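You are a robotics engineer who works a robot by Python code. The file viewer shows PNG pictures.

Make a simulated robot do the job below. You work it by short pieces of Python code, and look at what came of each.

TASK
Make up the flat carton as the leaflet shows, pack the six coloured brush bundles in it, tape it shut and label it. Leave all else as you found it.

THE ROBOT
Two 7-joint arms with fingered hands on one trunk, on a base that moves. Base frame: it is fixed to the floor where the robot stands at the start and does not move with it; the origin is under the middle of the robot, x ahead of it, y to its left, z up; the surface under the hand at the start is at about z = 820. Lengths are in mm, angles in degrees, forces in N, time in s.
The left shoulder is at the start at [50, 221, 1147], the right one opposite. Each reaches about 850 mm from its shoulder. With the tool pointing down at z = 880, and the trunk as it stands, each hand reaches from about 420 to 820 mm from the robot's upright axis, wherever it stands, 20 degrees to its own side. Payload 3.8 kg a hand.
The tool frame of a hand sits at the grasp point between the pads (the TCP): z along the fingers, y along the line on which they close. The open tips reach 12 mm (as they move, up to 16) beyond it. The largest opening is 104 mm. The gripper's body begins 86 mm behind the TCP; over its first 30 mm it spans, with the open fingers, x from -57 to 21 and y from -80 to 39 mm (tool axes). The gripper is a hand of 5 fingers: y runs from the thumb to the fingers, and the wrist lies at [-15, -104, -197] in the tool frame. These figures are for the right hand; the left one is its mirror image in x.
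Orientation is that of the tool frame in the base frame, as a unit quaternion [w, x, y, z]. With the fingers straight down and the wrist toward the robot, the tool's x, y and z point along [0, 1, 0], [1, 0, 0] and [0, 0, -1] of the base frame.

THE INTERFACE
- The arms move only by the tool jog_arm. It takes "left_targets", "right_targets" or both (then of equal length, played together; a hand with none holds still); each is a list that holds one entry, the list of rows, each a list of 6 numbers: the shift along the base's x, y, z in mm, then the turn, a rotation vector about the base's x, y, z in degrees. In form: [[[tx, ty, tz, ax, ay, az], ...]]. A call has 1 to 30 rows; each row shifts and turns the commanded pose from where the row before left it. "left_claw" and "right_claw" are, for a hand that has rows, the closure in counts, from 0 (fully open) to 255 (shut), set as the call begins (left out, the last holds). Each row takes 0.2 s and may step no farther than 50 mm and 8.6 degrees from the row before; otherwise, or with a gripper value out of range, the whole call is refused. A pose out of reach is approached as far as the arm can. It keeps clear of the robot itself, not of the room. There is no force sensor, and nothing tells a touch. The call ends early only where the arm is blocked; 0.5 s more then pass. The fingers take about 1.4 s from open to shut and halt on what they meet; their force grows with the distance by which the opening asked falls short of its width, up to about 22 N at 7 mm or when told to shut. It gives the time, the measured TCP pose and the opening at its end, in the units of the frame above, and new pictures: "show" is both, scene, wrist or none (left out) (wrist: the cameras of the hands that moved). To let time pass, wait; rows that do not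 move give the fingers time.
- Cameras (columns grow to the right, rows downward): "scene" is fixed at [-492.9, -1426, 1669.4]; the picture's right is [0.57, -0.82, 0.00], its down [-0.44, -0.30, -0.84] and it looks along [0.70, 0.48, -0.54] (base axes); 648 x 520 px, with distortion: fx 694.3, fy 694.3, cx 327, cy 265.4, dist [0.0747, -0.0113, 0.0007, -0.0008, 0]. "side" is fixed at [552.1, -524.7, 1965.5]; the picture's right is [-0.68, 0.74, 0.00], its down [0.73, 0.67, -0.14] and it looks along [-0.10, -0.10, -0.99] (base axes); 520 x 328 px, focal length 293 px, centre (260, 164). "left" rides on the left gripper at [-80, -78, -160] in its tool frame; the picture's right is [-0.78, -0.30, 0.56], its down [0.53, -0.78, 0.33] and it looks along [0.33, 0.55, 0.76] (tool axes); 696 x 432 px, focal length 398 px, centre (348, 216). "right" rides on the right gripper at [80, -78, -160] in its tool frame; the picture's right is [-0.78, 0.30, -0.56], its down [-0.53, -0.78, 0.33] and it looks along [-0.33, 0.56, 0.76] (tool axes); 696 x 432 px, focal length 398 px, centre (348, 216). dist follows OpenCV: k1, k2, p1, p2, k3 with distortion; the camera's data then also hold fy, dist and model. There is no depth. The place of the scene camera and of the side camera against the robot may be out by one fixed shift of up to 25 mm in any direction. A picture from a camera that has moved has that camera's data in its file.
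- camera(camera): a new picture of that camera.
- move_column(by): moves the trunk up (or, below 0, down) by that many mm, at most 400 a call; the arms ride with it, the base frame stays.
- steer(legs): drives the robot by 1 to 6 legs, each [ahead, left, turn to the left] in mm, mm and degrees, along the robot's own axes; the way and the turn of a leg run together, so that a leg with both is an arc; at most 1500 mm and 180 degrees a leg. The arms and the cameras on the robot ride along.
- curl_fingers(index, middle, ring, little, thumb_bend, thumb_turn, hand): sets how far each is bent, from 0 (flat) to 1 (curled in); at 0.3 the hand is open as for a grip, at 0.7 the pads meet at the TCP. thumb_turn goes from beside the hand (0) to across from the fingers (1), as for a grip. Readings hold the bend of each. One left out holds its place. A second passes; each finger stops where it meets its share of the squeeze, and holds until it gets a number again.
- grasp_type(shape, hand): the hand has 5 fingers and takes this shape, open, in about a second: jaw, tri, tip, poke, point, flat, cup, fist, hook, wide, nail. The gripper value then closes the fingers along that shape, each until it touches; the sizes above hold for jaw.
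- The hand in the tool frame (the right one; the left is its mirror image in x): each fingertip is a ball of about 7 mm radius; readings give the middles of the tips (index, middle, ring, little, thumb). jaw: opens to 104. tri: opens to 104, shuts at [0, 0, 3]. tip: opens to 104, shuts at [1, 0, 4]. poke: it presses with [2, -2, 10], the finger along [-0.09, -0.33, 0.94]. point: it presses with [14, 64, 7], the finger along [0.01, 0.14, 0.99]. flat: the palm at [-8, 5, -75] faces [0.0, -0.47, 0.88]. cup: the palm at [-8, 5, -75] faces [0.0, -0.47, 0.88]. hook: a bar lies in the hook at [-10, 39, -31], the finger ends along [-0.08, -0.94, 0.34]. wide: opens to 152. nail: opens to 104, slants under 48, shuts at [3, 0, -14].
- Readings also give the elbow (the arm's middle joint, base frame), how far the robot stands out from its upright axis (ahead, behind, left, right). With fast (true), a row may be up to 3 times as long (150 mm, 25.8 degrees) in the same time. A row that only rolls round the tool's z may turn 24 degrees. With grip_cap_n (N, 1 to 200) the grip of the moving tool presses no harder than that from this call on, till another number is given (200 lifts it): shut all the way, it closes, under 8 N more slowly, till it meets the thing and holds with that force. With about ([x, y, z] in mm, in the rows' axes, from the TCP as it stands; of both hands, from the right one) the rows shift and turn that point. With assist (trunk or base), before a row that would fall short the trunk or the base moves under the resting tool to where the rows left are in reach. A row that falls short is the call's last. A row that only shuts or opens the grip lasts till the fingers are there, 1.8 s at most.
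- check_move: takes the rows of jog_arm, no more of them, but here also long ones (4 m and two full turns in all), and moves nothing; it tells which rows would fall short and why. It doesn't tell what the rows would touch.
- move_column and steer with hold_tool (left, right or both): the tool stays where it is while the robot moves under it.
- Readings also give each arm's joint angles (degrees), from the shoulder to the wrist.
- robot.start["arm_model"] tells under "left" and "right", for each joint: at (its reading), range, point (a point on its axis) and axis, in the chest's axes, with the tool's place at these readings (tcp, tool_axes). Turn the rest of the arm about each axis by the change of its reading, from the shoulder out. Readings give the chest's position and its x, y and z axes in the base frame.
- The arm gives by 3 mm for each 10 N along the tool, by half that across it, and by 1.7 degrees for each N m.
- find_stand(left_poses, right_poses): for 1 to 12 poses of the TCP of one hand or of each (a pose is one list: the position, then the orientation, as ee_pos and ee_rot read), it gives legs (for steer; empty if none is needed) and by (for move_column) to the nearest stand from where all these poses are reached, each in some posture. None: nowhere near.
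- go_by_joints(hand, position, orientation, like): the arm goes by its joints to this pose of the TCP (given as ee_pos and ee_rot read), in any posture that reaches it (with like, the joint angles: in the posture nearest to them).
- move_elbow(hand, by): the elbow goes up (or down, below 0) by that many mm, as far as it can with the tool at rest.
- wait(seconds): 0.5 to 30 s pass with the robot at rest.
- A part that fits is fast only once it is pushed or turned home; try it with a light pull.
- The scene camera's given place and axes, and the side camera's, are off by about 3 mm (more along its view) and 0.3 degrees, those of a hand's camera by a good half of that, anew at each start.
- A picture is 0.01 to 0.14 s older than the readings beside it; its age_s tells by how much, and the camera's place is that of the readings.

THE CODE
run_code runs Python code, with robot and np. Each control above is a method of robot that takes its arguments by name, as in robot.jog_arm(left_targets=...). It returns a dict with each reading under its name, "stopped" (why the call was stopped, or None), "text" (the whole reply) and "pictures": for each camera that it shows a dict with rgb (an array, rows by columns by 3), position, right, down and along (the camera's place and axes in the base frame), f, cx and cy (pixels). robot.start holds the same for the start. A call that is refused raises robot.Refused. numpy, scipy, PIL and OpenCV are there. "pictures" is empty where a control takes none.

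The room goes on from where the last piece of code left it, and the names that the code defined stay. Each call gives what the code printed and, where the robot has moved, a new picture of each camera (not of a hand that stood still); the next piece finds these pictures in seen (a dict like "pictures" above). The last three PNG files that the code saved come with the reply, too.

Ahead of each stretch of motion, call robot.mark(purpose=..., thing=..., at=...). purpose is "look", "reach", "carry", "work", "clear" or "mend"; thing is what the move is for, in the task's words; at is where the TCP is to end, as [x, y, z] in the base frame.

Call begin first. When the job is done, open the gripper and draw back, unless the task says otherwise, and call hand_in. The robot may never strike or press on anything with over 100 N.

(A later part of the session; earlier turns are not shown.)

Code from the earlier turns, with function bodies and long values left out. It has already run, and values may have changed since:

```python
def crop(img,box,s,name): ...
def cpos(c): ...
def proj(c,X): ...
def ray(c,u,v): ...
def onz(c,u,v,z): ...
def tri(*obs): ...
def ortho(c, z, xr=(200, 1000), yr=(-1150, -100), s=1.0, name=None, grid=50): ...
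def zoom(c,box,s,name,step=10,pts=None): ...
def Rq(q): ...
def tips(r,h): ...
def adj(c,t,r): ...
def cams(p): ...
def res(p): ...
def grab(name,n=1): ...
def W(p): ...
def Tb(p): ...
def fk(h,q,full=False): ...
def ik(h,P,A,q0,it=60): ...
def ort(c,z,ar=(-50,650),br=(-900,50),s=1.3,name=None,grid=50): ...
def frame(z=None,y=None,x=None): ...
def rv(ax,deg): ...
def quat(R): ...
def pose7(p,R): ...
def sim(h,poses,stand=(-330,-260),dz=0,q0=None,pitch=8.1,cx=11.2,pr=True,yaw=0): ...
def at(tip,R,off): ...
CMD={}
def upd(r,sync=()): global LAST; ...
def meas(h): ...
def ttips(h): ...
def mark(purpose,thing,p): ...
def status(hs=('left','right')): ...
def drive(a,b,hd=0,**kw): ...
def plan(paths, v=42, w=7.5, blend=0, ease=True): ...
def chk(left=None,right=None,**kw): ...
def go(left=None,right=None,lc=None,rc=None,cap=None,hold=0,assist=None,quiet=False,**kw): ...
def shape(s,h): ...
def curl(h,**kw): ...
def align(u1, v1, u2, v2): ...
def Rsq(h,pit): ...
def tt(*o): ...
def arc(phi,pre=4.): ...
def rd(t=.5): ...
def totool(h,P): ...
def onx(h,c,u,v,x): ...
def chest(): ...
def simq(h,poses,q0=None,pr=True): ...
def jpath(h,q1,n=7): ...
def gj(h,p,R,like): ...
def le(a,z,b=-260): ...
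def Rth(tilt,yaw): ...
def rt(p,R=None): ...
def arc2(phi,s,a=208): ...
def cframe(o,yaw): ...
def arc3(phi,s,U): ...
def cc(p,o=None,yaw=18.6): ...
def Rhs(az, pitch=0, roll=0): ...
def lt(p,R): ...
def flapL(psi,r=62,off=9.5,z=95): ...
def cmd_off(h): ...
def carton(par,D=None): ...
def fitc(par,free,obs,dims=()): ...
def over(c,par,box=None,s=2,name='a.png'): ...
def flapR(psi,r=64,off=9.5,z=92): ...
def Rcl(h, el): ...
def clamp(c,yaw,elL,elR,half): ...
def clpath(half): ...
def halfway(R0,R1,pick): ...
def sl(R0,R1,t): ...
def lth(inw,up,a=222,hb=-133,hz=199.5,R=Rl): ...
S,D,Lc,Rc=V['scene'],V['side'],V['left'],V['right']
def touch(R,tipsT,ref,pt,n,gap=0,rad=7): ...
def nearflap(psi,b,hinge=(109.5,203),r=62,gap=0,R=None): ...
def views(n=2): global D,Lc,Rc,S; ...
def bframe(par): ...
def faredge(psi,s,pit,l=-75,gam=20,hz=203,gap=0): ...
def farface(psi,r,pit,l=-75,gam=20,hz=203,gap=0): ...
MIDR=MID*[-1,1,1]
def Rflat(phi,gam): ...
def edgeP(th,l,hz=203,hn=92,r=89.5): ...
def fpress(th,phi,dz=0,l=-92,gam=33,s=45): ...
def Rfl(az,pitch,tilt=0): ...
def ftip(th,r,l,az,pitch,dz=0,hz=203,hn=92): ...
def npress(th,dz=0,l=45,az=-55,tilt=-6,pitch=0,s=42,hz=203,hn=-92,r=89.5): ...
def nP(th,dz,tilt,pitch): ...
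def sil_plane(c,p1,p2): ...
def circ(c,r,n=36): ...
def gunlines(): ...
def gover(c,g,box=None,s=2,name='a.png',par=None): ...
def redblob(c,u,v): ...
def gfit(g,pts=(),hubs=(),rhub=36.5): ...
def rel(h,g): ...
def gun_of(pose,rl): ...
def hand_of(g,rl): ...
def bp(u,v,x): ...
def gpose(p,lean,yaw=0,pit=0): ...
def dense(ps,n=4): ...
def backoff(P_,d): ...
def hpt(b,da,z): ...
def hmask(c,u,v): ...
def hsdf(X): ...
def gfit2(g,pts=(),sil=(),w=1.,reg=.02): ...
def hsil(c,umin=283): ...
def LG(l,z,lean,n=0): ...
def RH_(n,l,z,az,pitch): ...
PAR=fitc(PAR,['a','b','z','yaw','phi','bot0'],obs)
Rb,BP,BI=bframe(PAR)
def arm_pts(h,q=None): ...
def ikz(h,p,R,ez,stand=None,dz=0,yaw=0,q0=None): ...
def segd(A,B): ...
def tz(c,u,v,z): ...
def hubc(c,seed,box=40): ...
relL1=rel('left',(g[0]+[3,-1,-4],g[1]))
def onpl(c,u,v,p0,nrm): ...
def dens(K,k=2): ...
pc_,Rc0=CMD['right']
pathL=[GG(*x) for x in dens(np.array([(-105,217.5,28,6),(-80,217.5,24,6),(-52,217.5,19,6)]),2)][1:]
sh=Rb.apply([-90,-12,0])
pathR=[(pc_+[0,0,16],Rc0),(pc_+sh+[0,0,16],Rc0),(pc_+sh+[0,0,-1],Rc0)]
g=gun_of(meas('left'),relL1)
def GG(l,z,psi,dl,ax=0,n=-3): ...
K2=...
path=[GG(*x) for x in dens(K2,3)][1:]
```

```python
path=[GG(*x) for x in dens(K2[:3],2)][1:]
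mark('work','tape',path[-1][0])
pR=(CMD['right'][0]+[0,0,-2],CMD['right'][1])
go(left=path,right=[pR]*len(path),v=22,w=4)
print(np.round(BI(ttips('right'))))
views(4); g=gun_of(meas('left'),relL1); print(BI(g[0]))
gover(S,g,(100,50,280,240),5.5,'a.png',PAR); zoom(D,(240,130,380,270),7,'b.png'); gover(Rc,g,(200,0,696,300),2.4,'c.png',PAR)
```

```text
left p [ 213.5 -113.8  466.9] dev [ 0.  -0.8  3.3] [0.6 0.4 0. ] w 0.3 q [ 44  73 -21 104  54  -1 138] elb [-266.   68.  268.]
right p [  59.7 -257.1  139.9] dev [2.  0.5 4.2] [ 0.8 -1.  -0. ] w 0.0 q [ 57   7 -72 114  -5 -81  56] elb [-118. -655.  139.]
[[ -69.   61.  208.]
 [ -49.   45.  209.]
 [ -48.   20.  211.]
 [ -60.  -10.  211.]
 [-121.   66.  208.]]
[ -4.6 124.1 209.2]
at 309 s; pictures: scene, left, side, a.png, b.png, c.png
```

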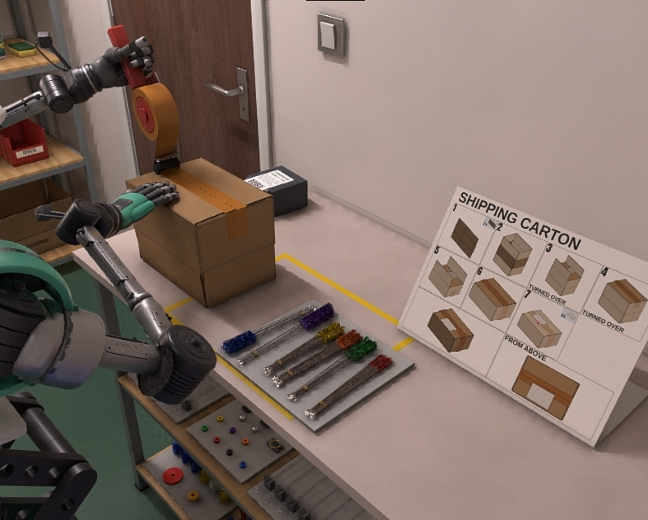

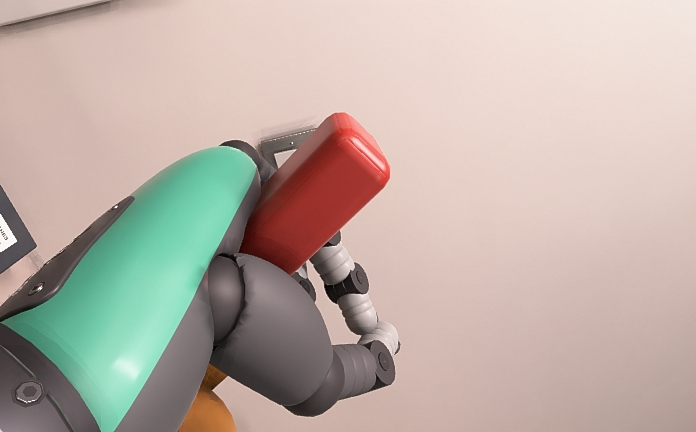

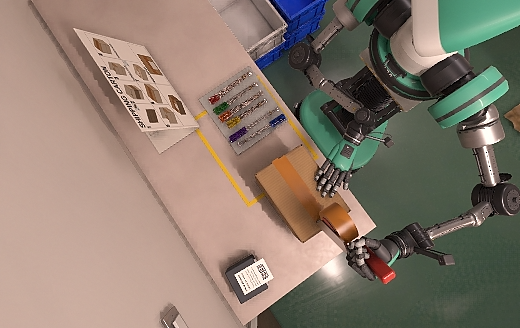

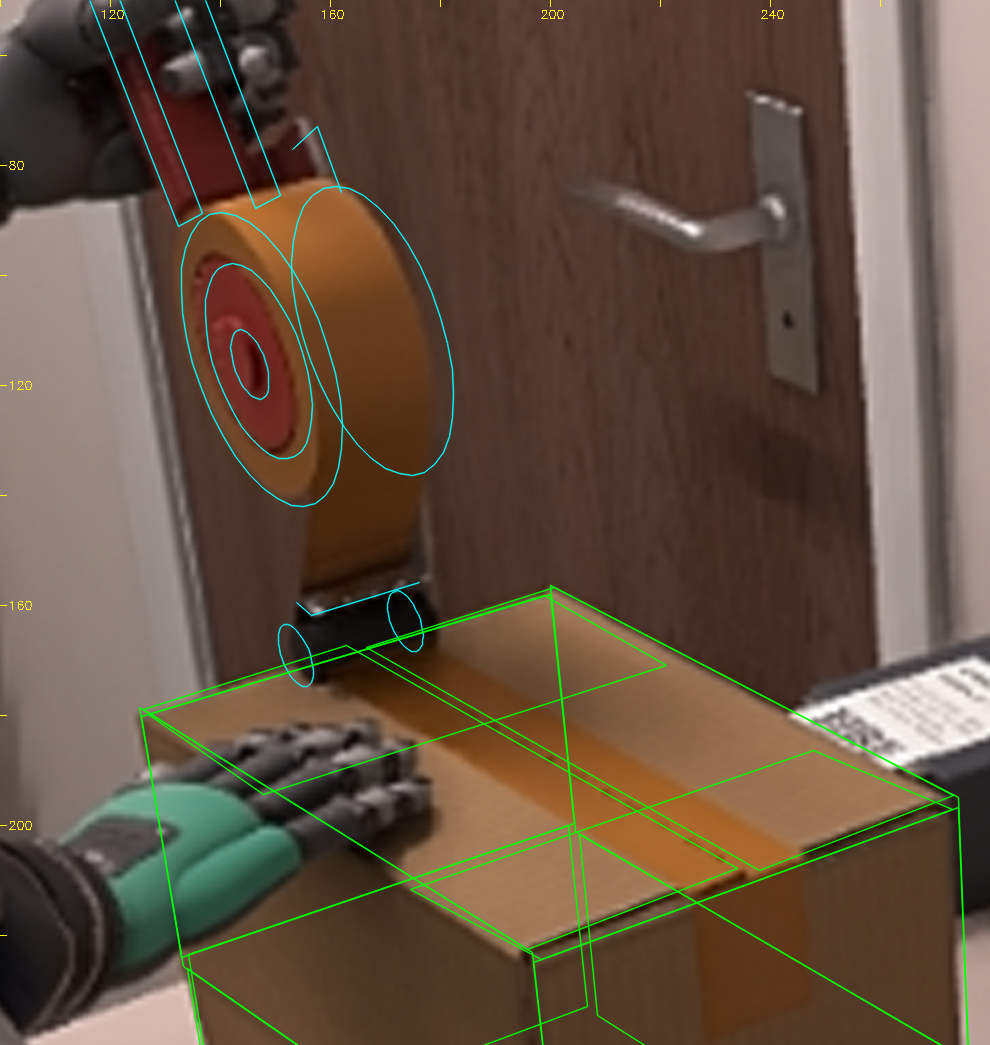

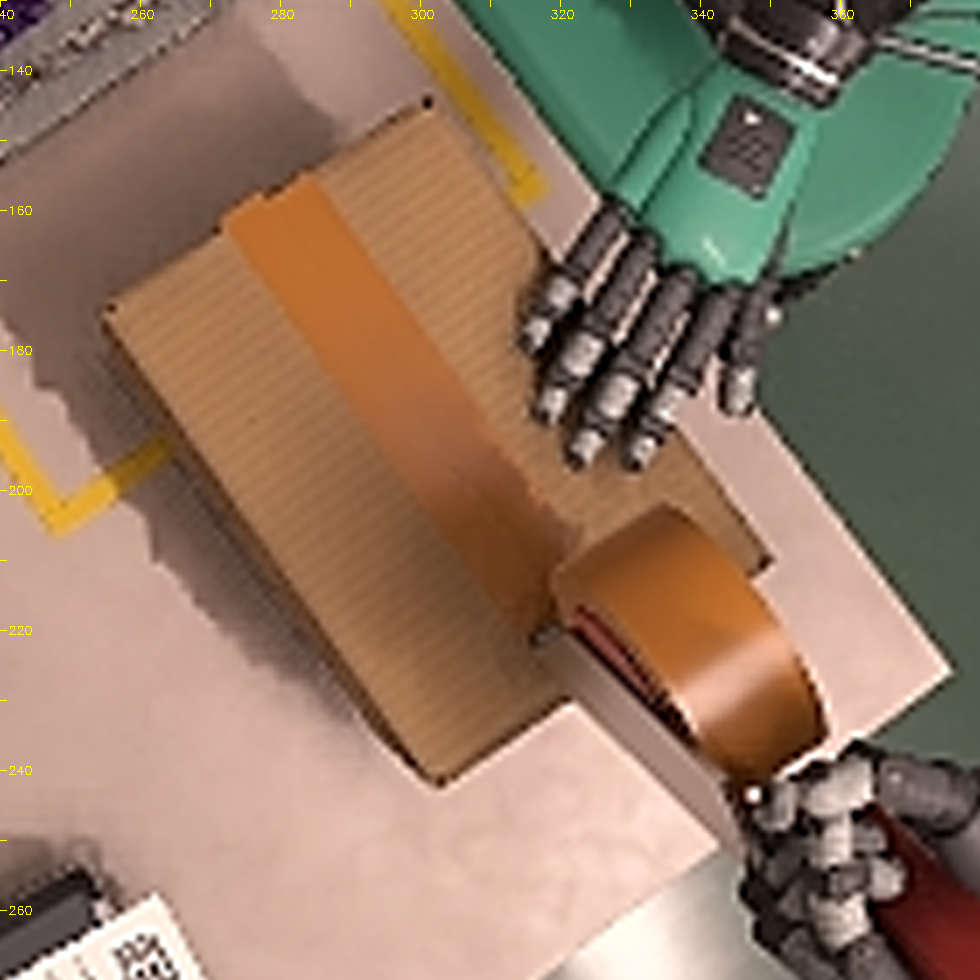

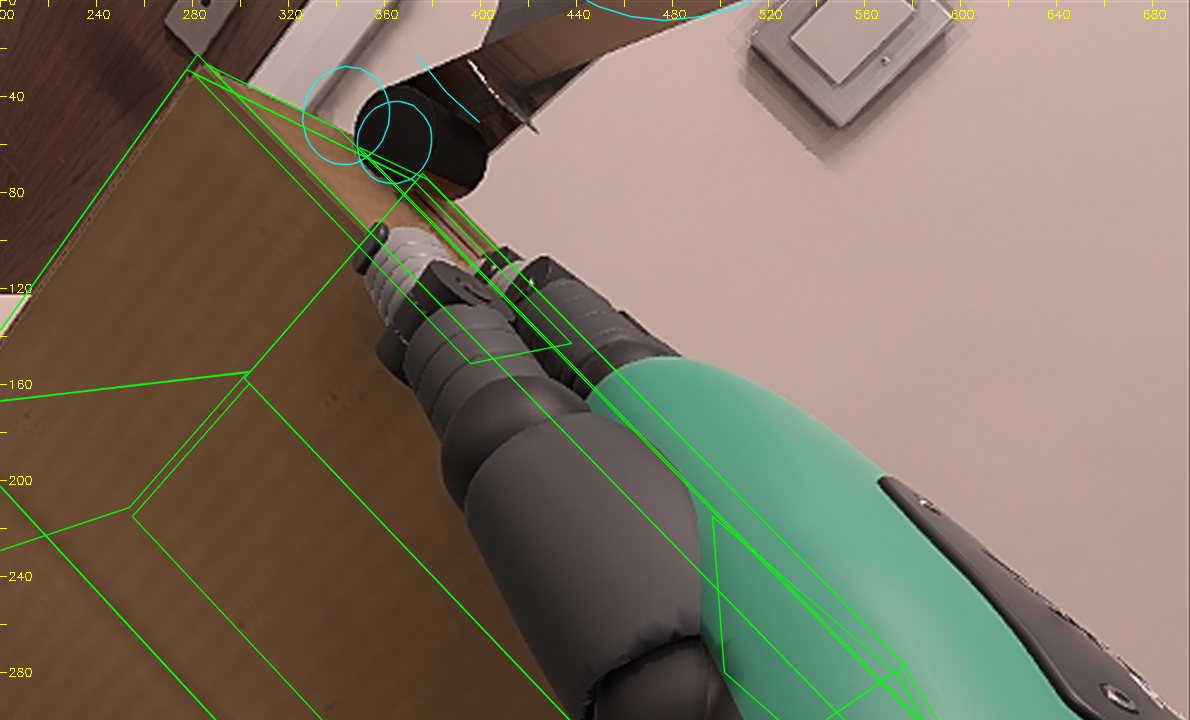

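```python
print(BI(tt((Rc,366,56),(S,157.3,168.6))))
print('corner',BI(tt((Rc,284,27),(S,125.8,179.3),(D,349.5,210.5))))
for uv in[(272,161.5),(284.5,154.7),(313,222),(324,206),(303,242),(254.5,175),(301.5,143.5)]: print(uv,BI(tz(D,*uv,205)))
ort(D,205+0,(50,330),(-440,-100),3,'a.png');
```

```text
[ 157.2 -163.1  215.7] [0.1, 0.1]
[-28.8 109.7 215.7]
[  94.2 -139.7  201.9] [0.5, 0.6, 1.1]
corner [-91.7 133.3 201.9]
(272, 161.5) [  18.6 -136.6  205. ]
(284.5, 154.7) [ -27.5 -131.3  205. ]
(313, 222) [ 25.3  94.1 205. ]
(324, 206) [-32.9  74.2 205. ]
(303, 242) [ 87.2 125.2 205. ]
(254.5, 175) [  90.1 -133.4  205. ]
(301.5, 143.5) [ -94.5 -129.3  205. ]
at 309 s; pictures: a.png
```

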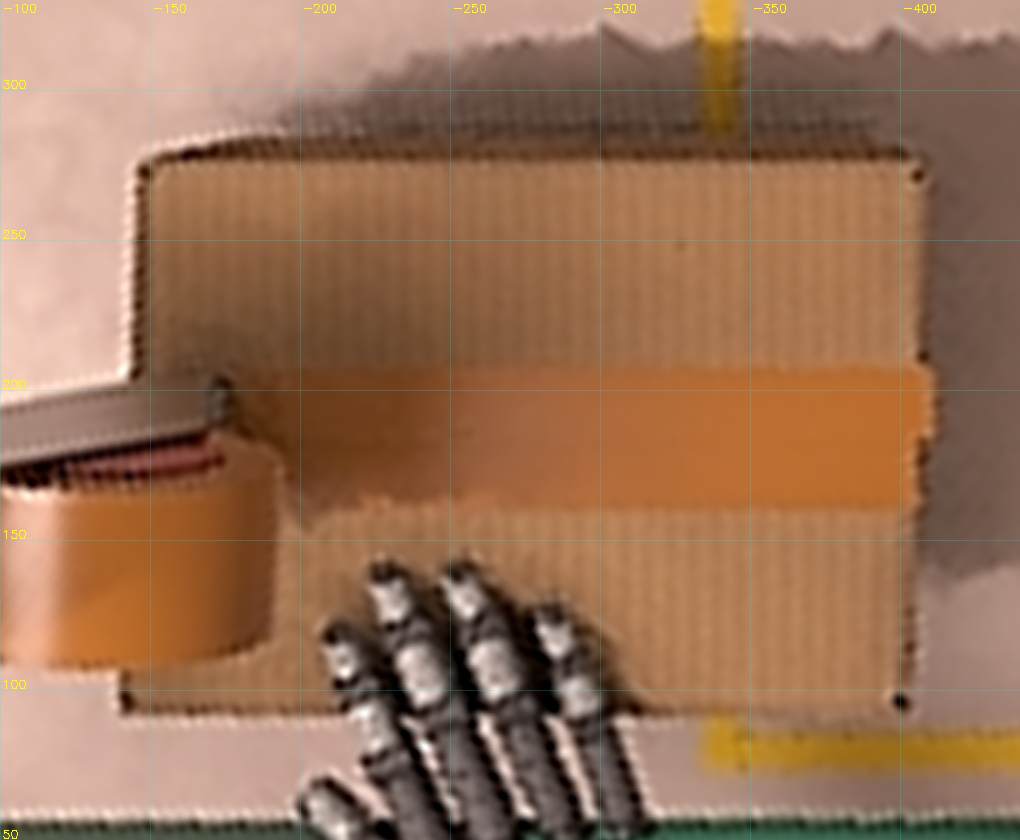

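```python
def GG(l,z,psi,dl,ax=0,yaw=0,n=-3):
    u=lambda a: np.array([np.sin(np.radians(a)),np.cos(np.radians(a))])
    q=np.array([l,z])+234.2*(u(psi)-u(psi-dl))-ax*u(psi)
    return hand_of((BP(n,q[0],q[1]),Rb*gpose([0,0,0],psi-dl+5.9,yaw)[1]),relL1)
K3=np.array([(100,216,27,6,0,0),(124,215,45,6,1,0),(135.8,213.8,70,5,1.5,-1),(141,210.5,94,4.5,1.5,-2),(143.5,205.5,106,4,2,-2),(144,195,106,3,4,-2),(144,168,101,1,5,-2),(144,136,94,-.5,5.5,-2)])
path=[GG(*x) for x in dens(K3,3)][1:]
chk(left=path,v=24,w=5)
mark('work','tape',path[-1][0])
go(left=path,v=24,w=5)
status()
views(4); g=gun_of(meas('left'),relL1); print(BI(g[0]))
gover(S,g,(40,110,220,300),5.5,'a.png',PAR); gover(D,g,(270,150,420,300),6.5,'b.png'); gover(Rc,g,(100,0,596,300),2.4,'c.png')
```

```text
21 rows: every row is in reach
left fingertips at the last pose, as now bent (base frame): [[538.0, -62.0, 994.0], [523.0, -81.0, 953.0], [514.0, -96.0, 958.0], [529.0, -98.0, 990.0], [535.0, -58.0, 1006.0]]
left p [221.8 123.6 173.9] dev [ 0.2  1.2 -2. ] [ 0.2 -0.2 -0.2] w 0.3 q [ 29  11  36  69 132 -33  64] elb [-218. -133.   71.]
left p [221.8 123.6 173.9] dev [ 0.2  1.2 -2. ] [ 0.2 -0.2 -0.2] w 0.3 q [ 29  11  36  69 132 -33  64] elb [-218. -133.   71.]
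right p [  58.7 -259.3  139. ] dev [ 0.9 -1.7  3.3] [ 1.2 -1.1 -0.6] w 95.9 q [ 56   7 -72 114  -6 -81  56] elb [-120. -658.  140.]
[ -3.6 140.1 135.5]
at 314 s; pictures: scene, right, left, side, a.png, b.png, c.png
```

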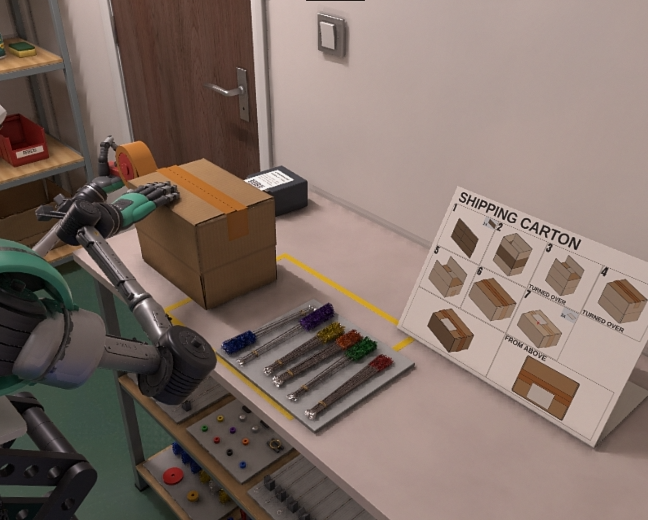

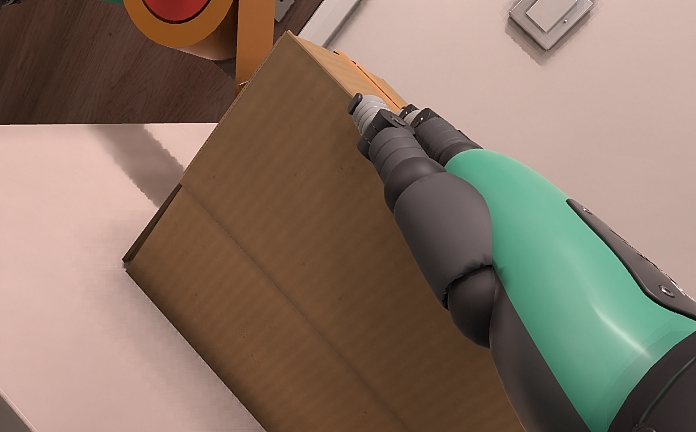

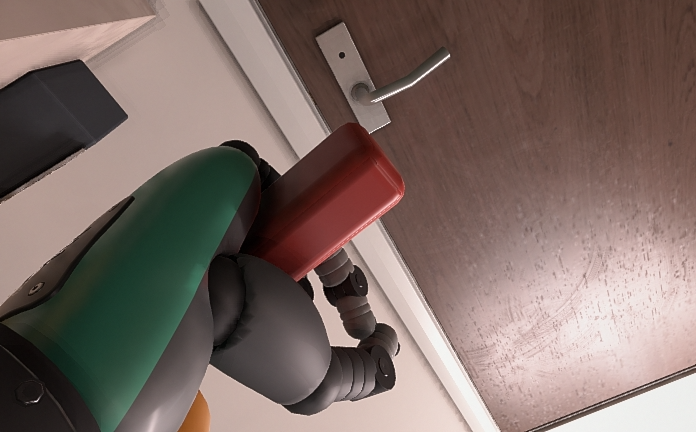

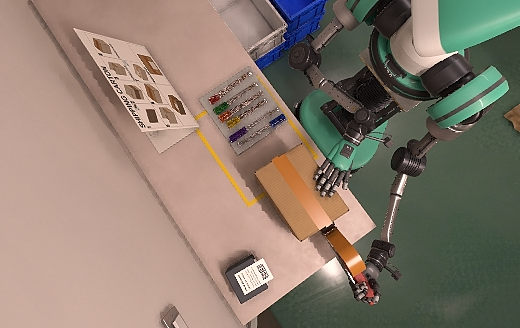

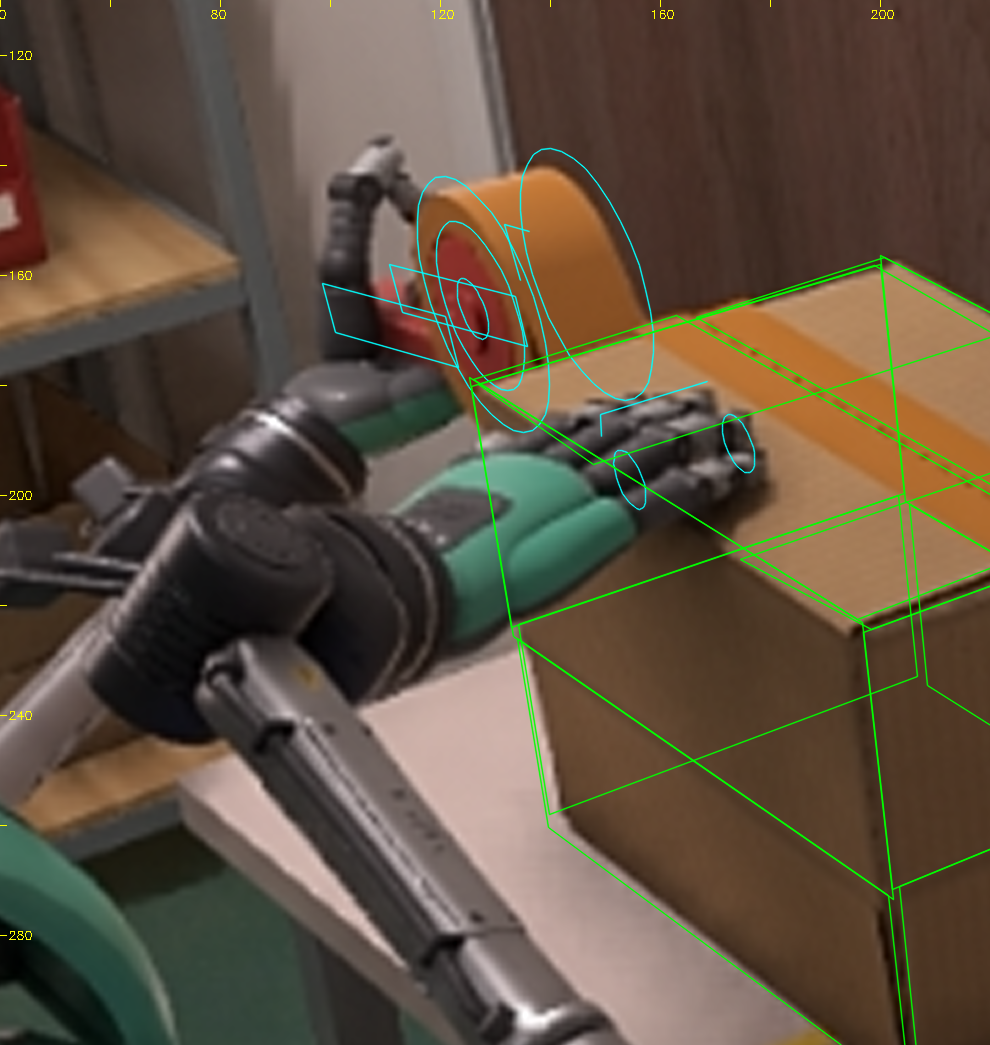

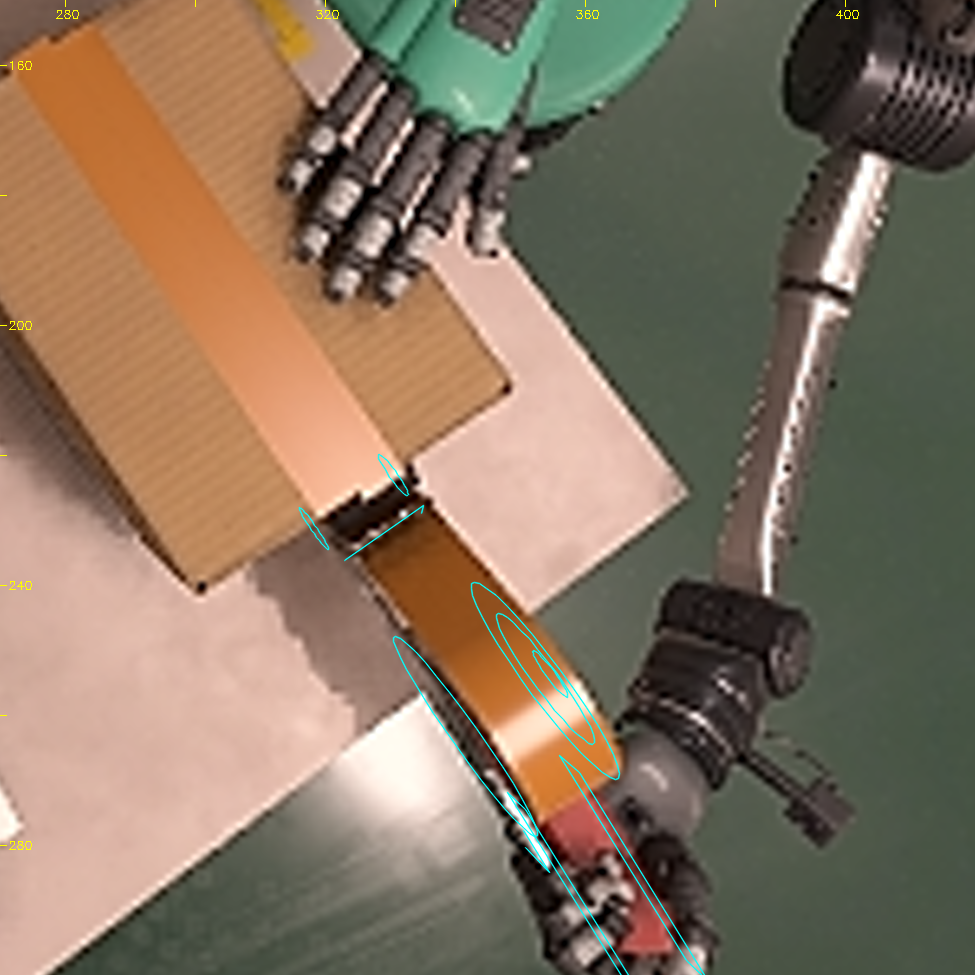

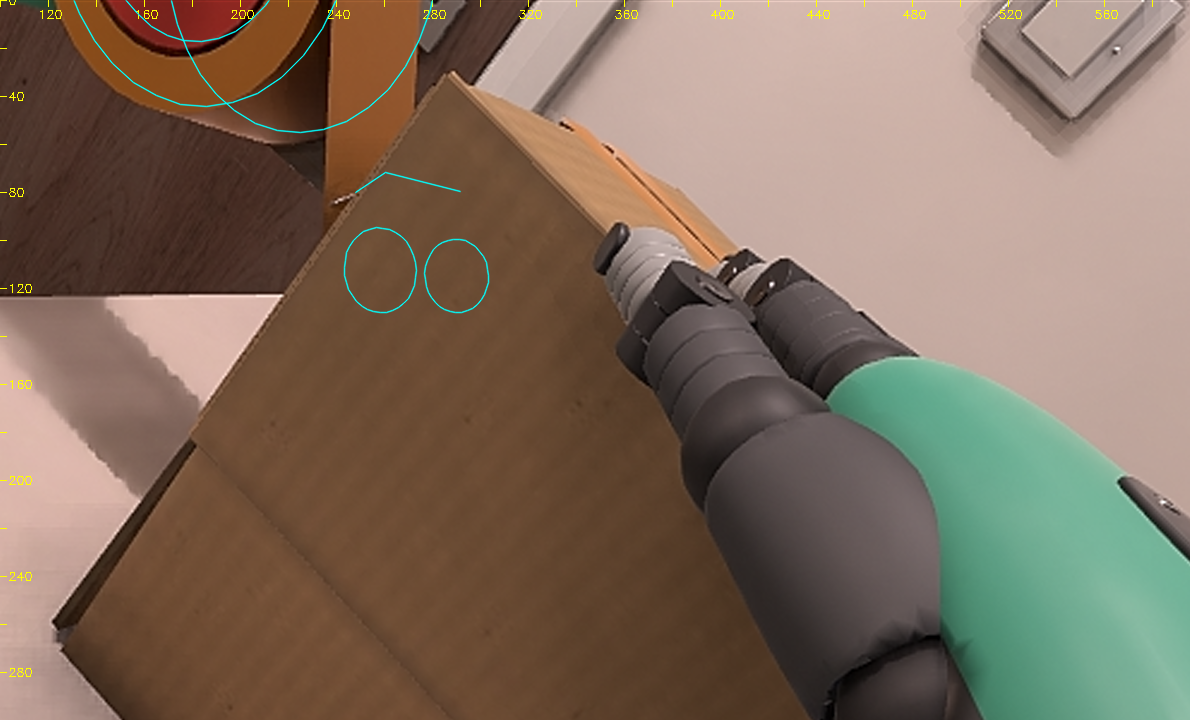

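```python
zoom(Rc,(110,0,310,120),6,'a.png'); zoom(D,(300,205,380,290),11,'b.png')
pts=[]
im=Rc['rgb'].astype(float)
m=((im[...,1]/np.maximum(im[...,0],1)<.42)&(im[...,2]>im[...,1]*.72)&(im[...,0]>45))
ctR=np.array([(u,np.nonzero(m[:30,u])[0].max()+.5) for u in range(152,205,3) if m[:30,u].any()]); print(ctR.T)
g4=gfit(g,pts=[('btop',Rc,238.5,84.5),('btop',D,335.0,226.5),('bbot',D,323.5,235.0)],hubs=[(Rc,ctR)],rhub=35.4)
print(BI(g4[0]),g4[0]-g[0],np.degrees((g4[1]*g[1].inv()).as_rotvec()))
gover(S,g4,(80,110,220,230),7,'c.png')
```

```text
[[152.  155.  158.  161.  164.  167.  170.  173.  176.  179.  182.  185.
  188.  191.  194.  197.  200.  203. ]
 [  9.5  12.5  14.5  16.5  17.5  18.5  19.5  20.5  20.5  19.5  19.5  18.5
   17.5  16.5  13.5  11.5   9.5   5.5]]
rms 0.77
[-10.1 145.1 115.7] [ -6.5   4.9 -19.8] [ 7.6  0.9 -1.1]
at 314 s; pictures: a.png, b.png, c.png
```

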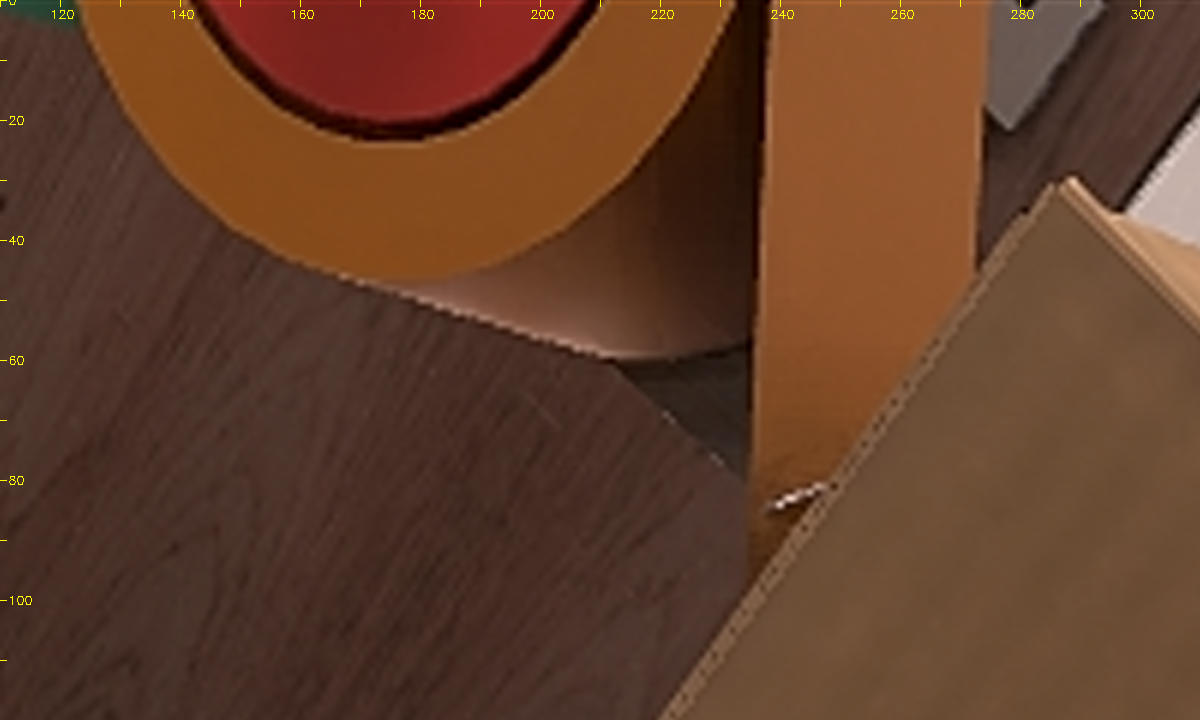

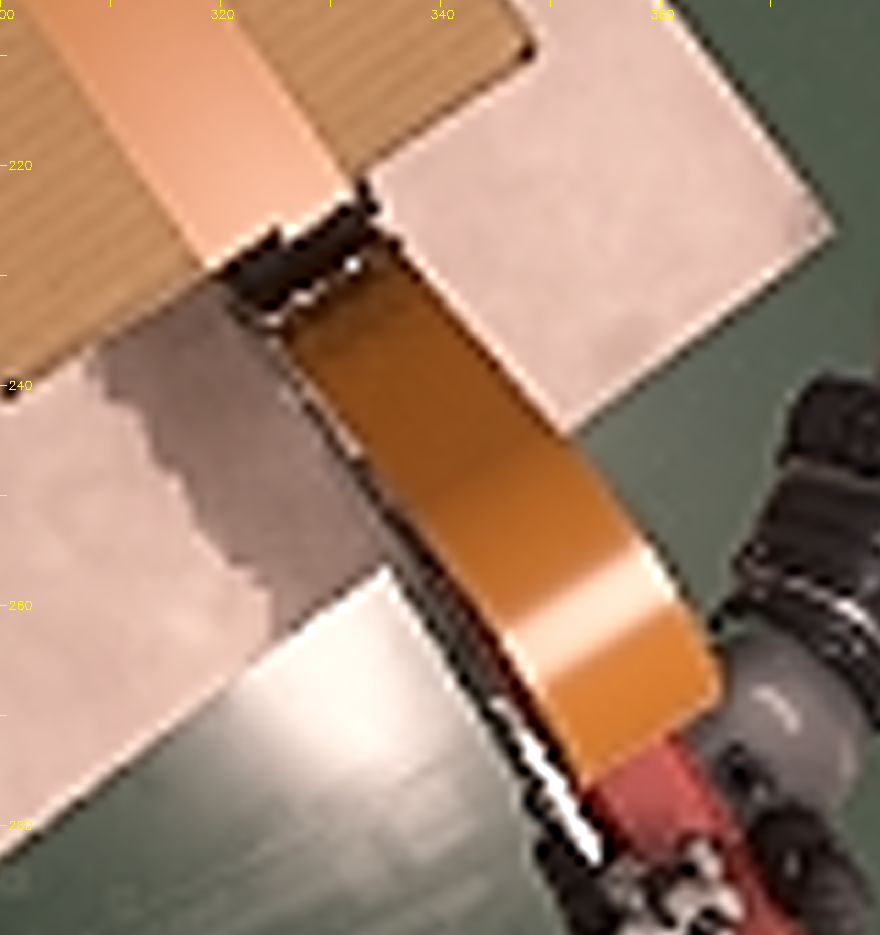

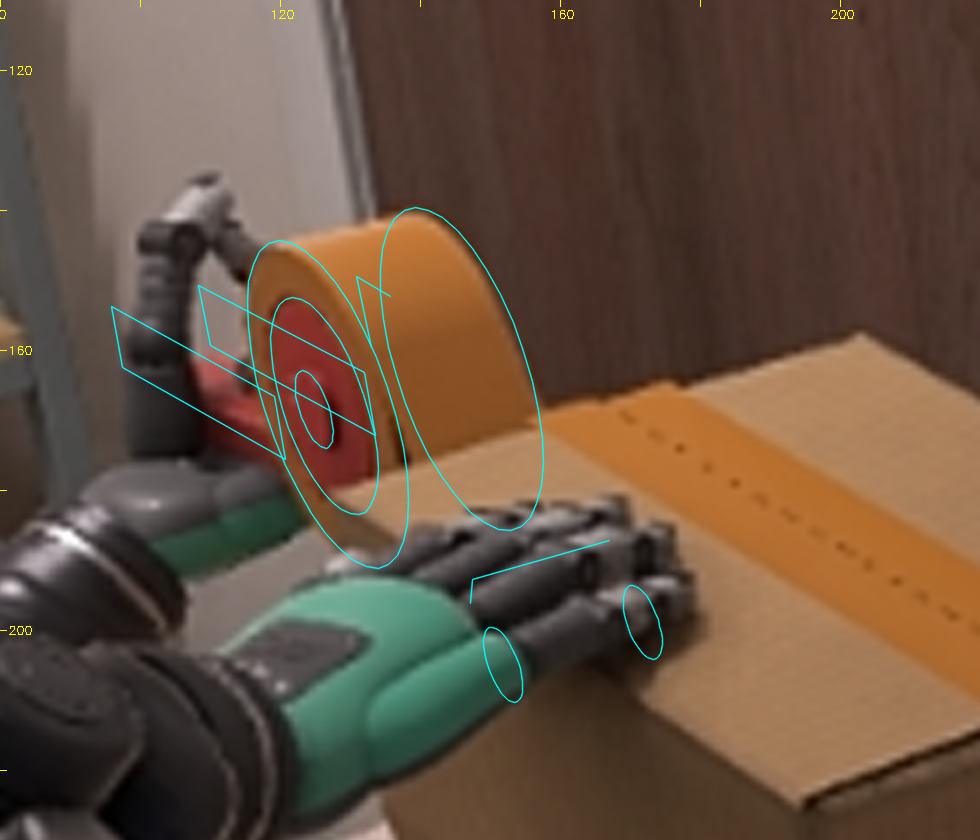

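```python
K4=np.array([(143,122,88,-3.5,4,-2),(142,124,70,-4,1,-2),(141,128,50,-3.5,0,-1),(139,131,32,-3,0,-1)])
path=[GG(*x) for x in dens(K4,3)][1:]
chk(left=path,v=30,w=6)
mark('work','tape',path[-1][0])
go(left=path,v=30,w=6)
status()
views(4); g=gun_of(meas('left'),relL1); print(BI(g[0]))
gover(S,g,(80,60,240,230),6,'a.png'); gover(D,g,(270,150,420,300),6.5,'b.png'); gover(Rc,g,(100,0,596,300),2.4,'c.png')
```

```text
11 rows: every row is in reach
left fingertips at the last pose, as now bent (base frame): [[493.0, -222.0, 1196.0], [492.0, -199.0, 1156.0], [484.0, -207.0, 1144.0], [485.0, -235.0, 1162.0], [489.0, -232.0, 1206.0]]
left p [213.7 -46.6 380.4] dev [-1.2 -0.7  1.8] [ 1.  -0.1 -0.6] w 0.3 q [ 26  35  15  97 109 -25  62] elb [-245.  -33.  110.]
left p [213.7 -46.6 380.4] dev [-1.2 -0.7  1.8] [ 1.  -0.1 -0.6] w 0.3 q [ 26  35  15  97 109 -25  62] elb [-245.  -33.  110.]
right p [  60.2 -257.2  139.9] dev [2.4 0.3 4.2] [ 1.2 -1.3 -0.5] w 0.2 q [ 56   7 -72 114  -6 -81  56] elb [-120. -658.  140.]
[ -4.7 132.7 137.8]
at 317 s; pictures: scene, right, left, side, a.png, b.png, c.png
```

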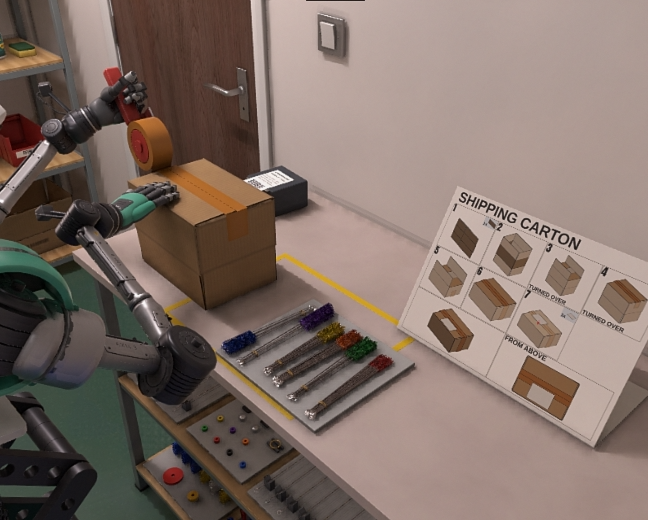

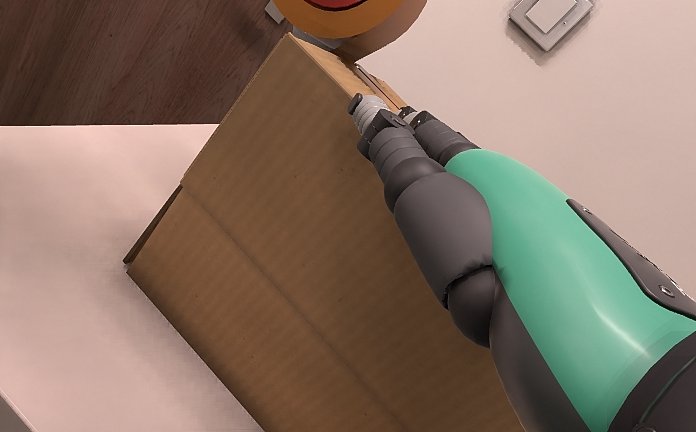

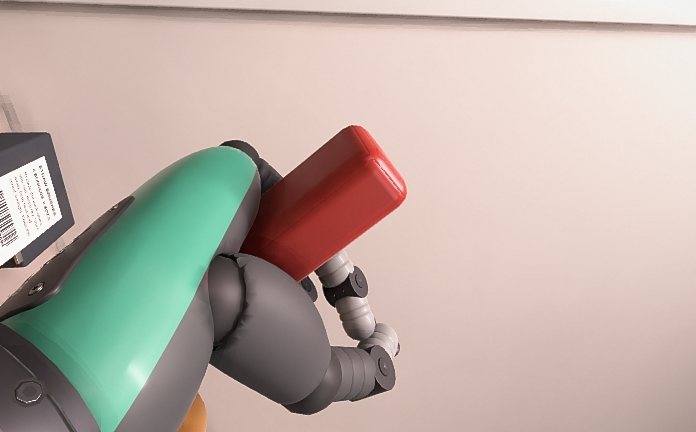

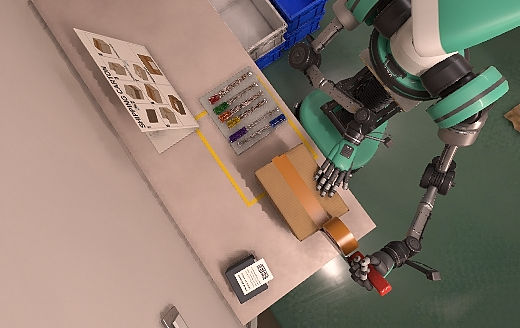

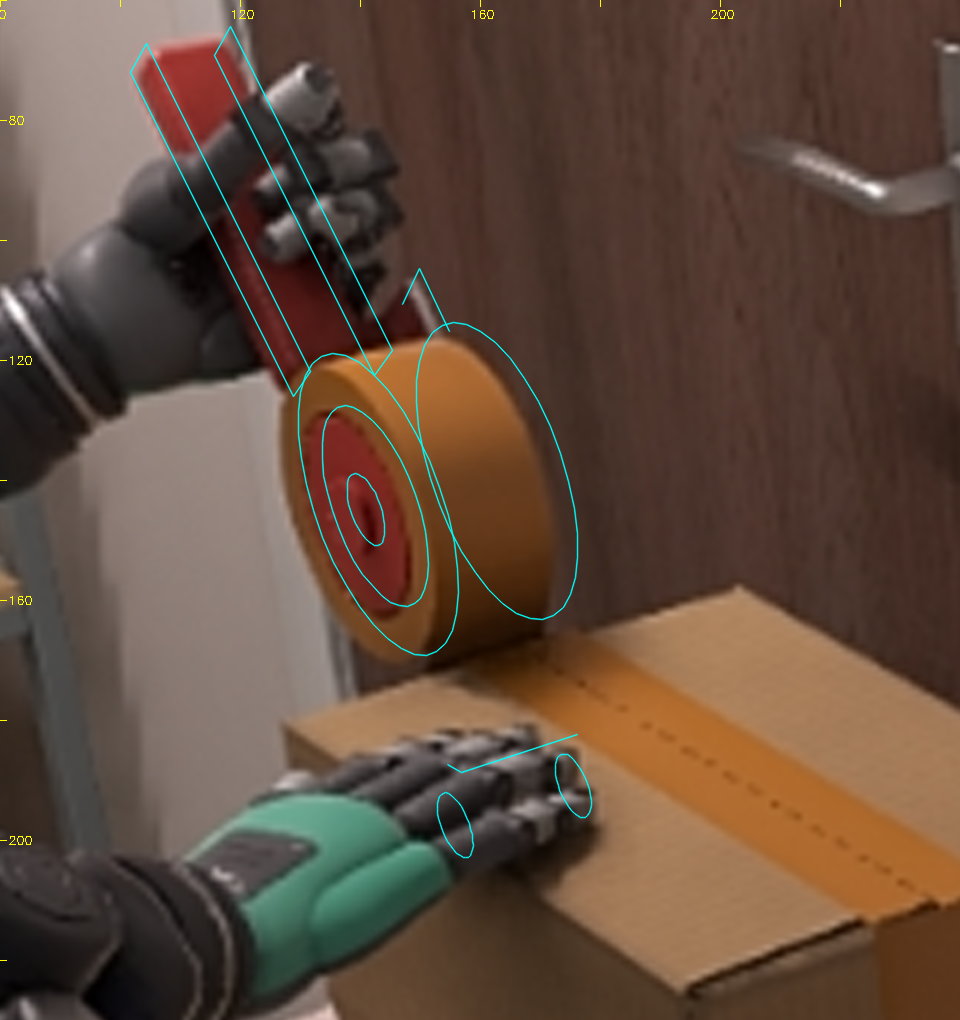

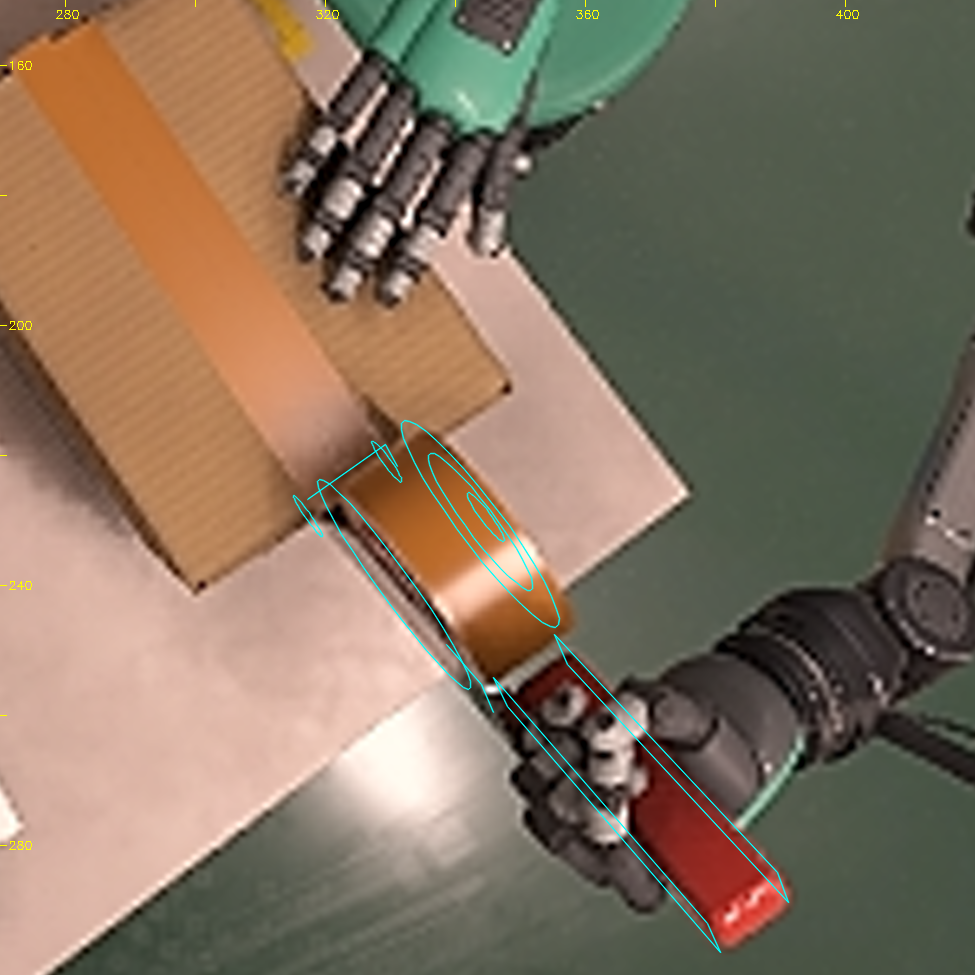

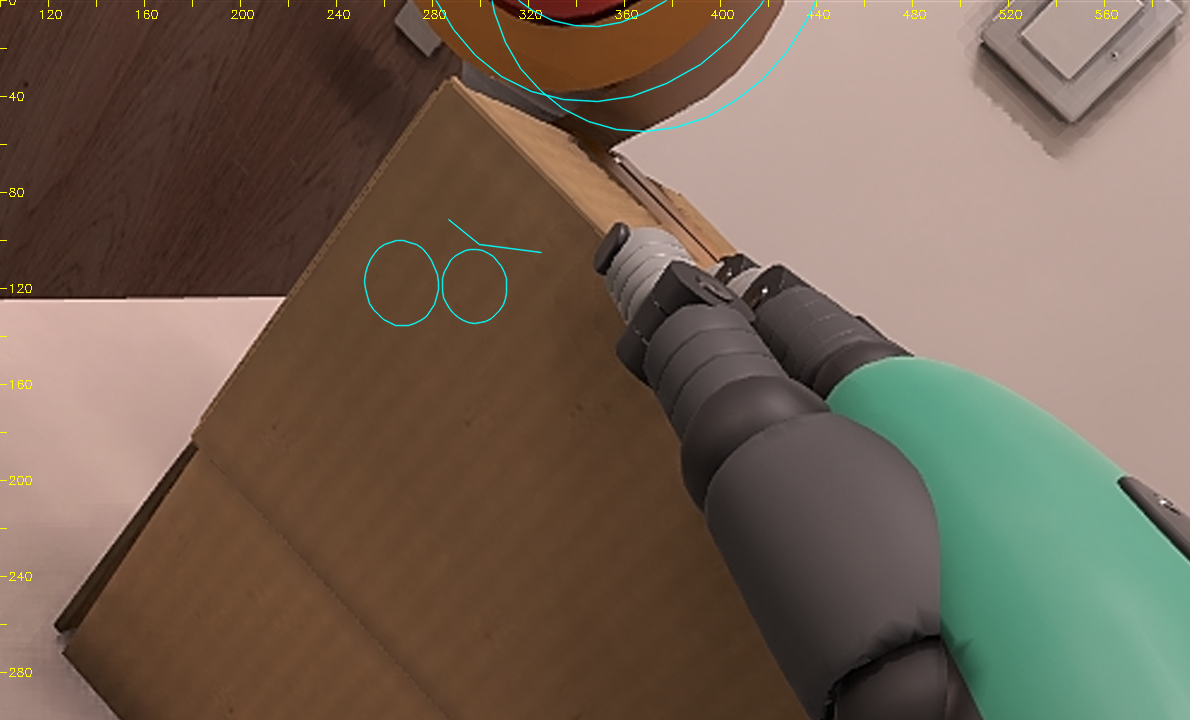

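```python
P=(CMD['left'][0]+Rb.apply([0,62,0]),CMD['left'][1])
mark('clear','tape gun',P[0])
go(left=[P],v=14)
status()
views(4); g=gun_of(meas('left'),relL1); print(BI(g[0]))
gover(S,g,(80,60,240,230),6,'a.png'); zoom(D,(270,170,420,320),6.5,'b.png'); zoom(Rc,(100,0,400,200),4,'c.png')
```

```text
left p [215.8  15.5 377.5] dev [ 1.1 -0.5 -1.1] [-0.5 -0.1 -0.1] w 0.3 q [ 29  35  21  88 114 -34  57] elb [-232.  -34.  118.]
left p [215.8  15.5 377.5] dev [ 1.1 -0.5 -1.1] [-0.5 -0.1 -0.1] w 0.3 q [ 29  35  21  88 114 -34  57] elb [-232.  -34.  118.]
right p [  60.5 -257.4  139.6] dev [2.8 0.1 3.9] [ 1.1 -1.1 -0.5] w 95.9 q [ 56   7 -72 114  -5 -81  56] elb [-120. -658.  140.]
[ -1.7 188.4 137.4]
at 319 s; pictures: scene, right, left, side, a.png, b.png, c.png
```

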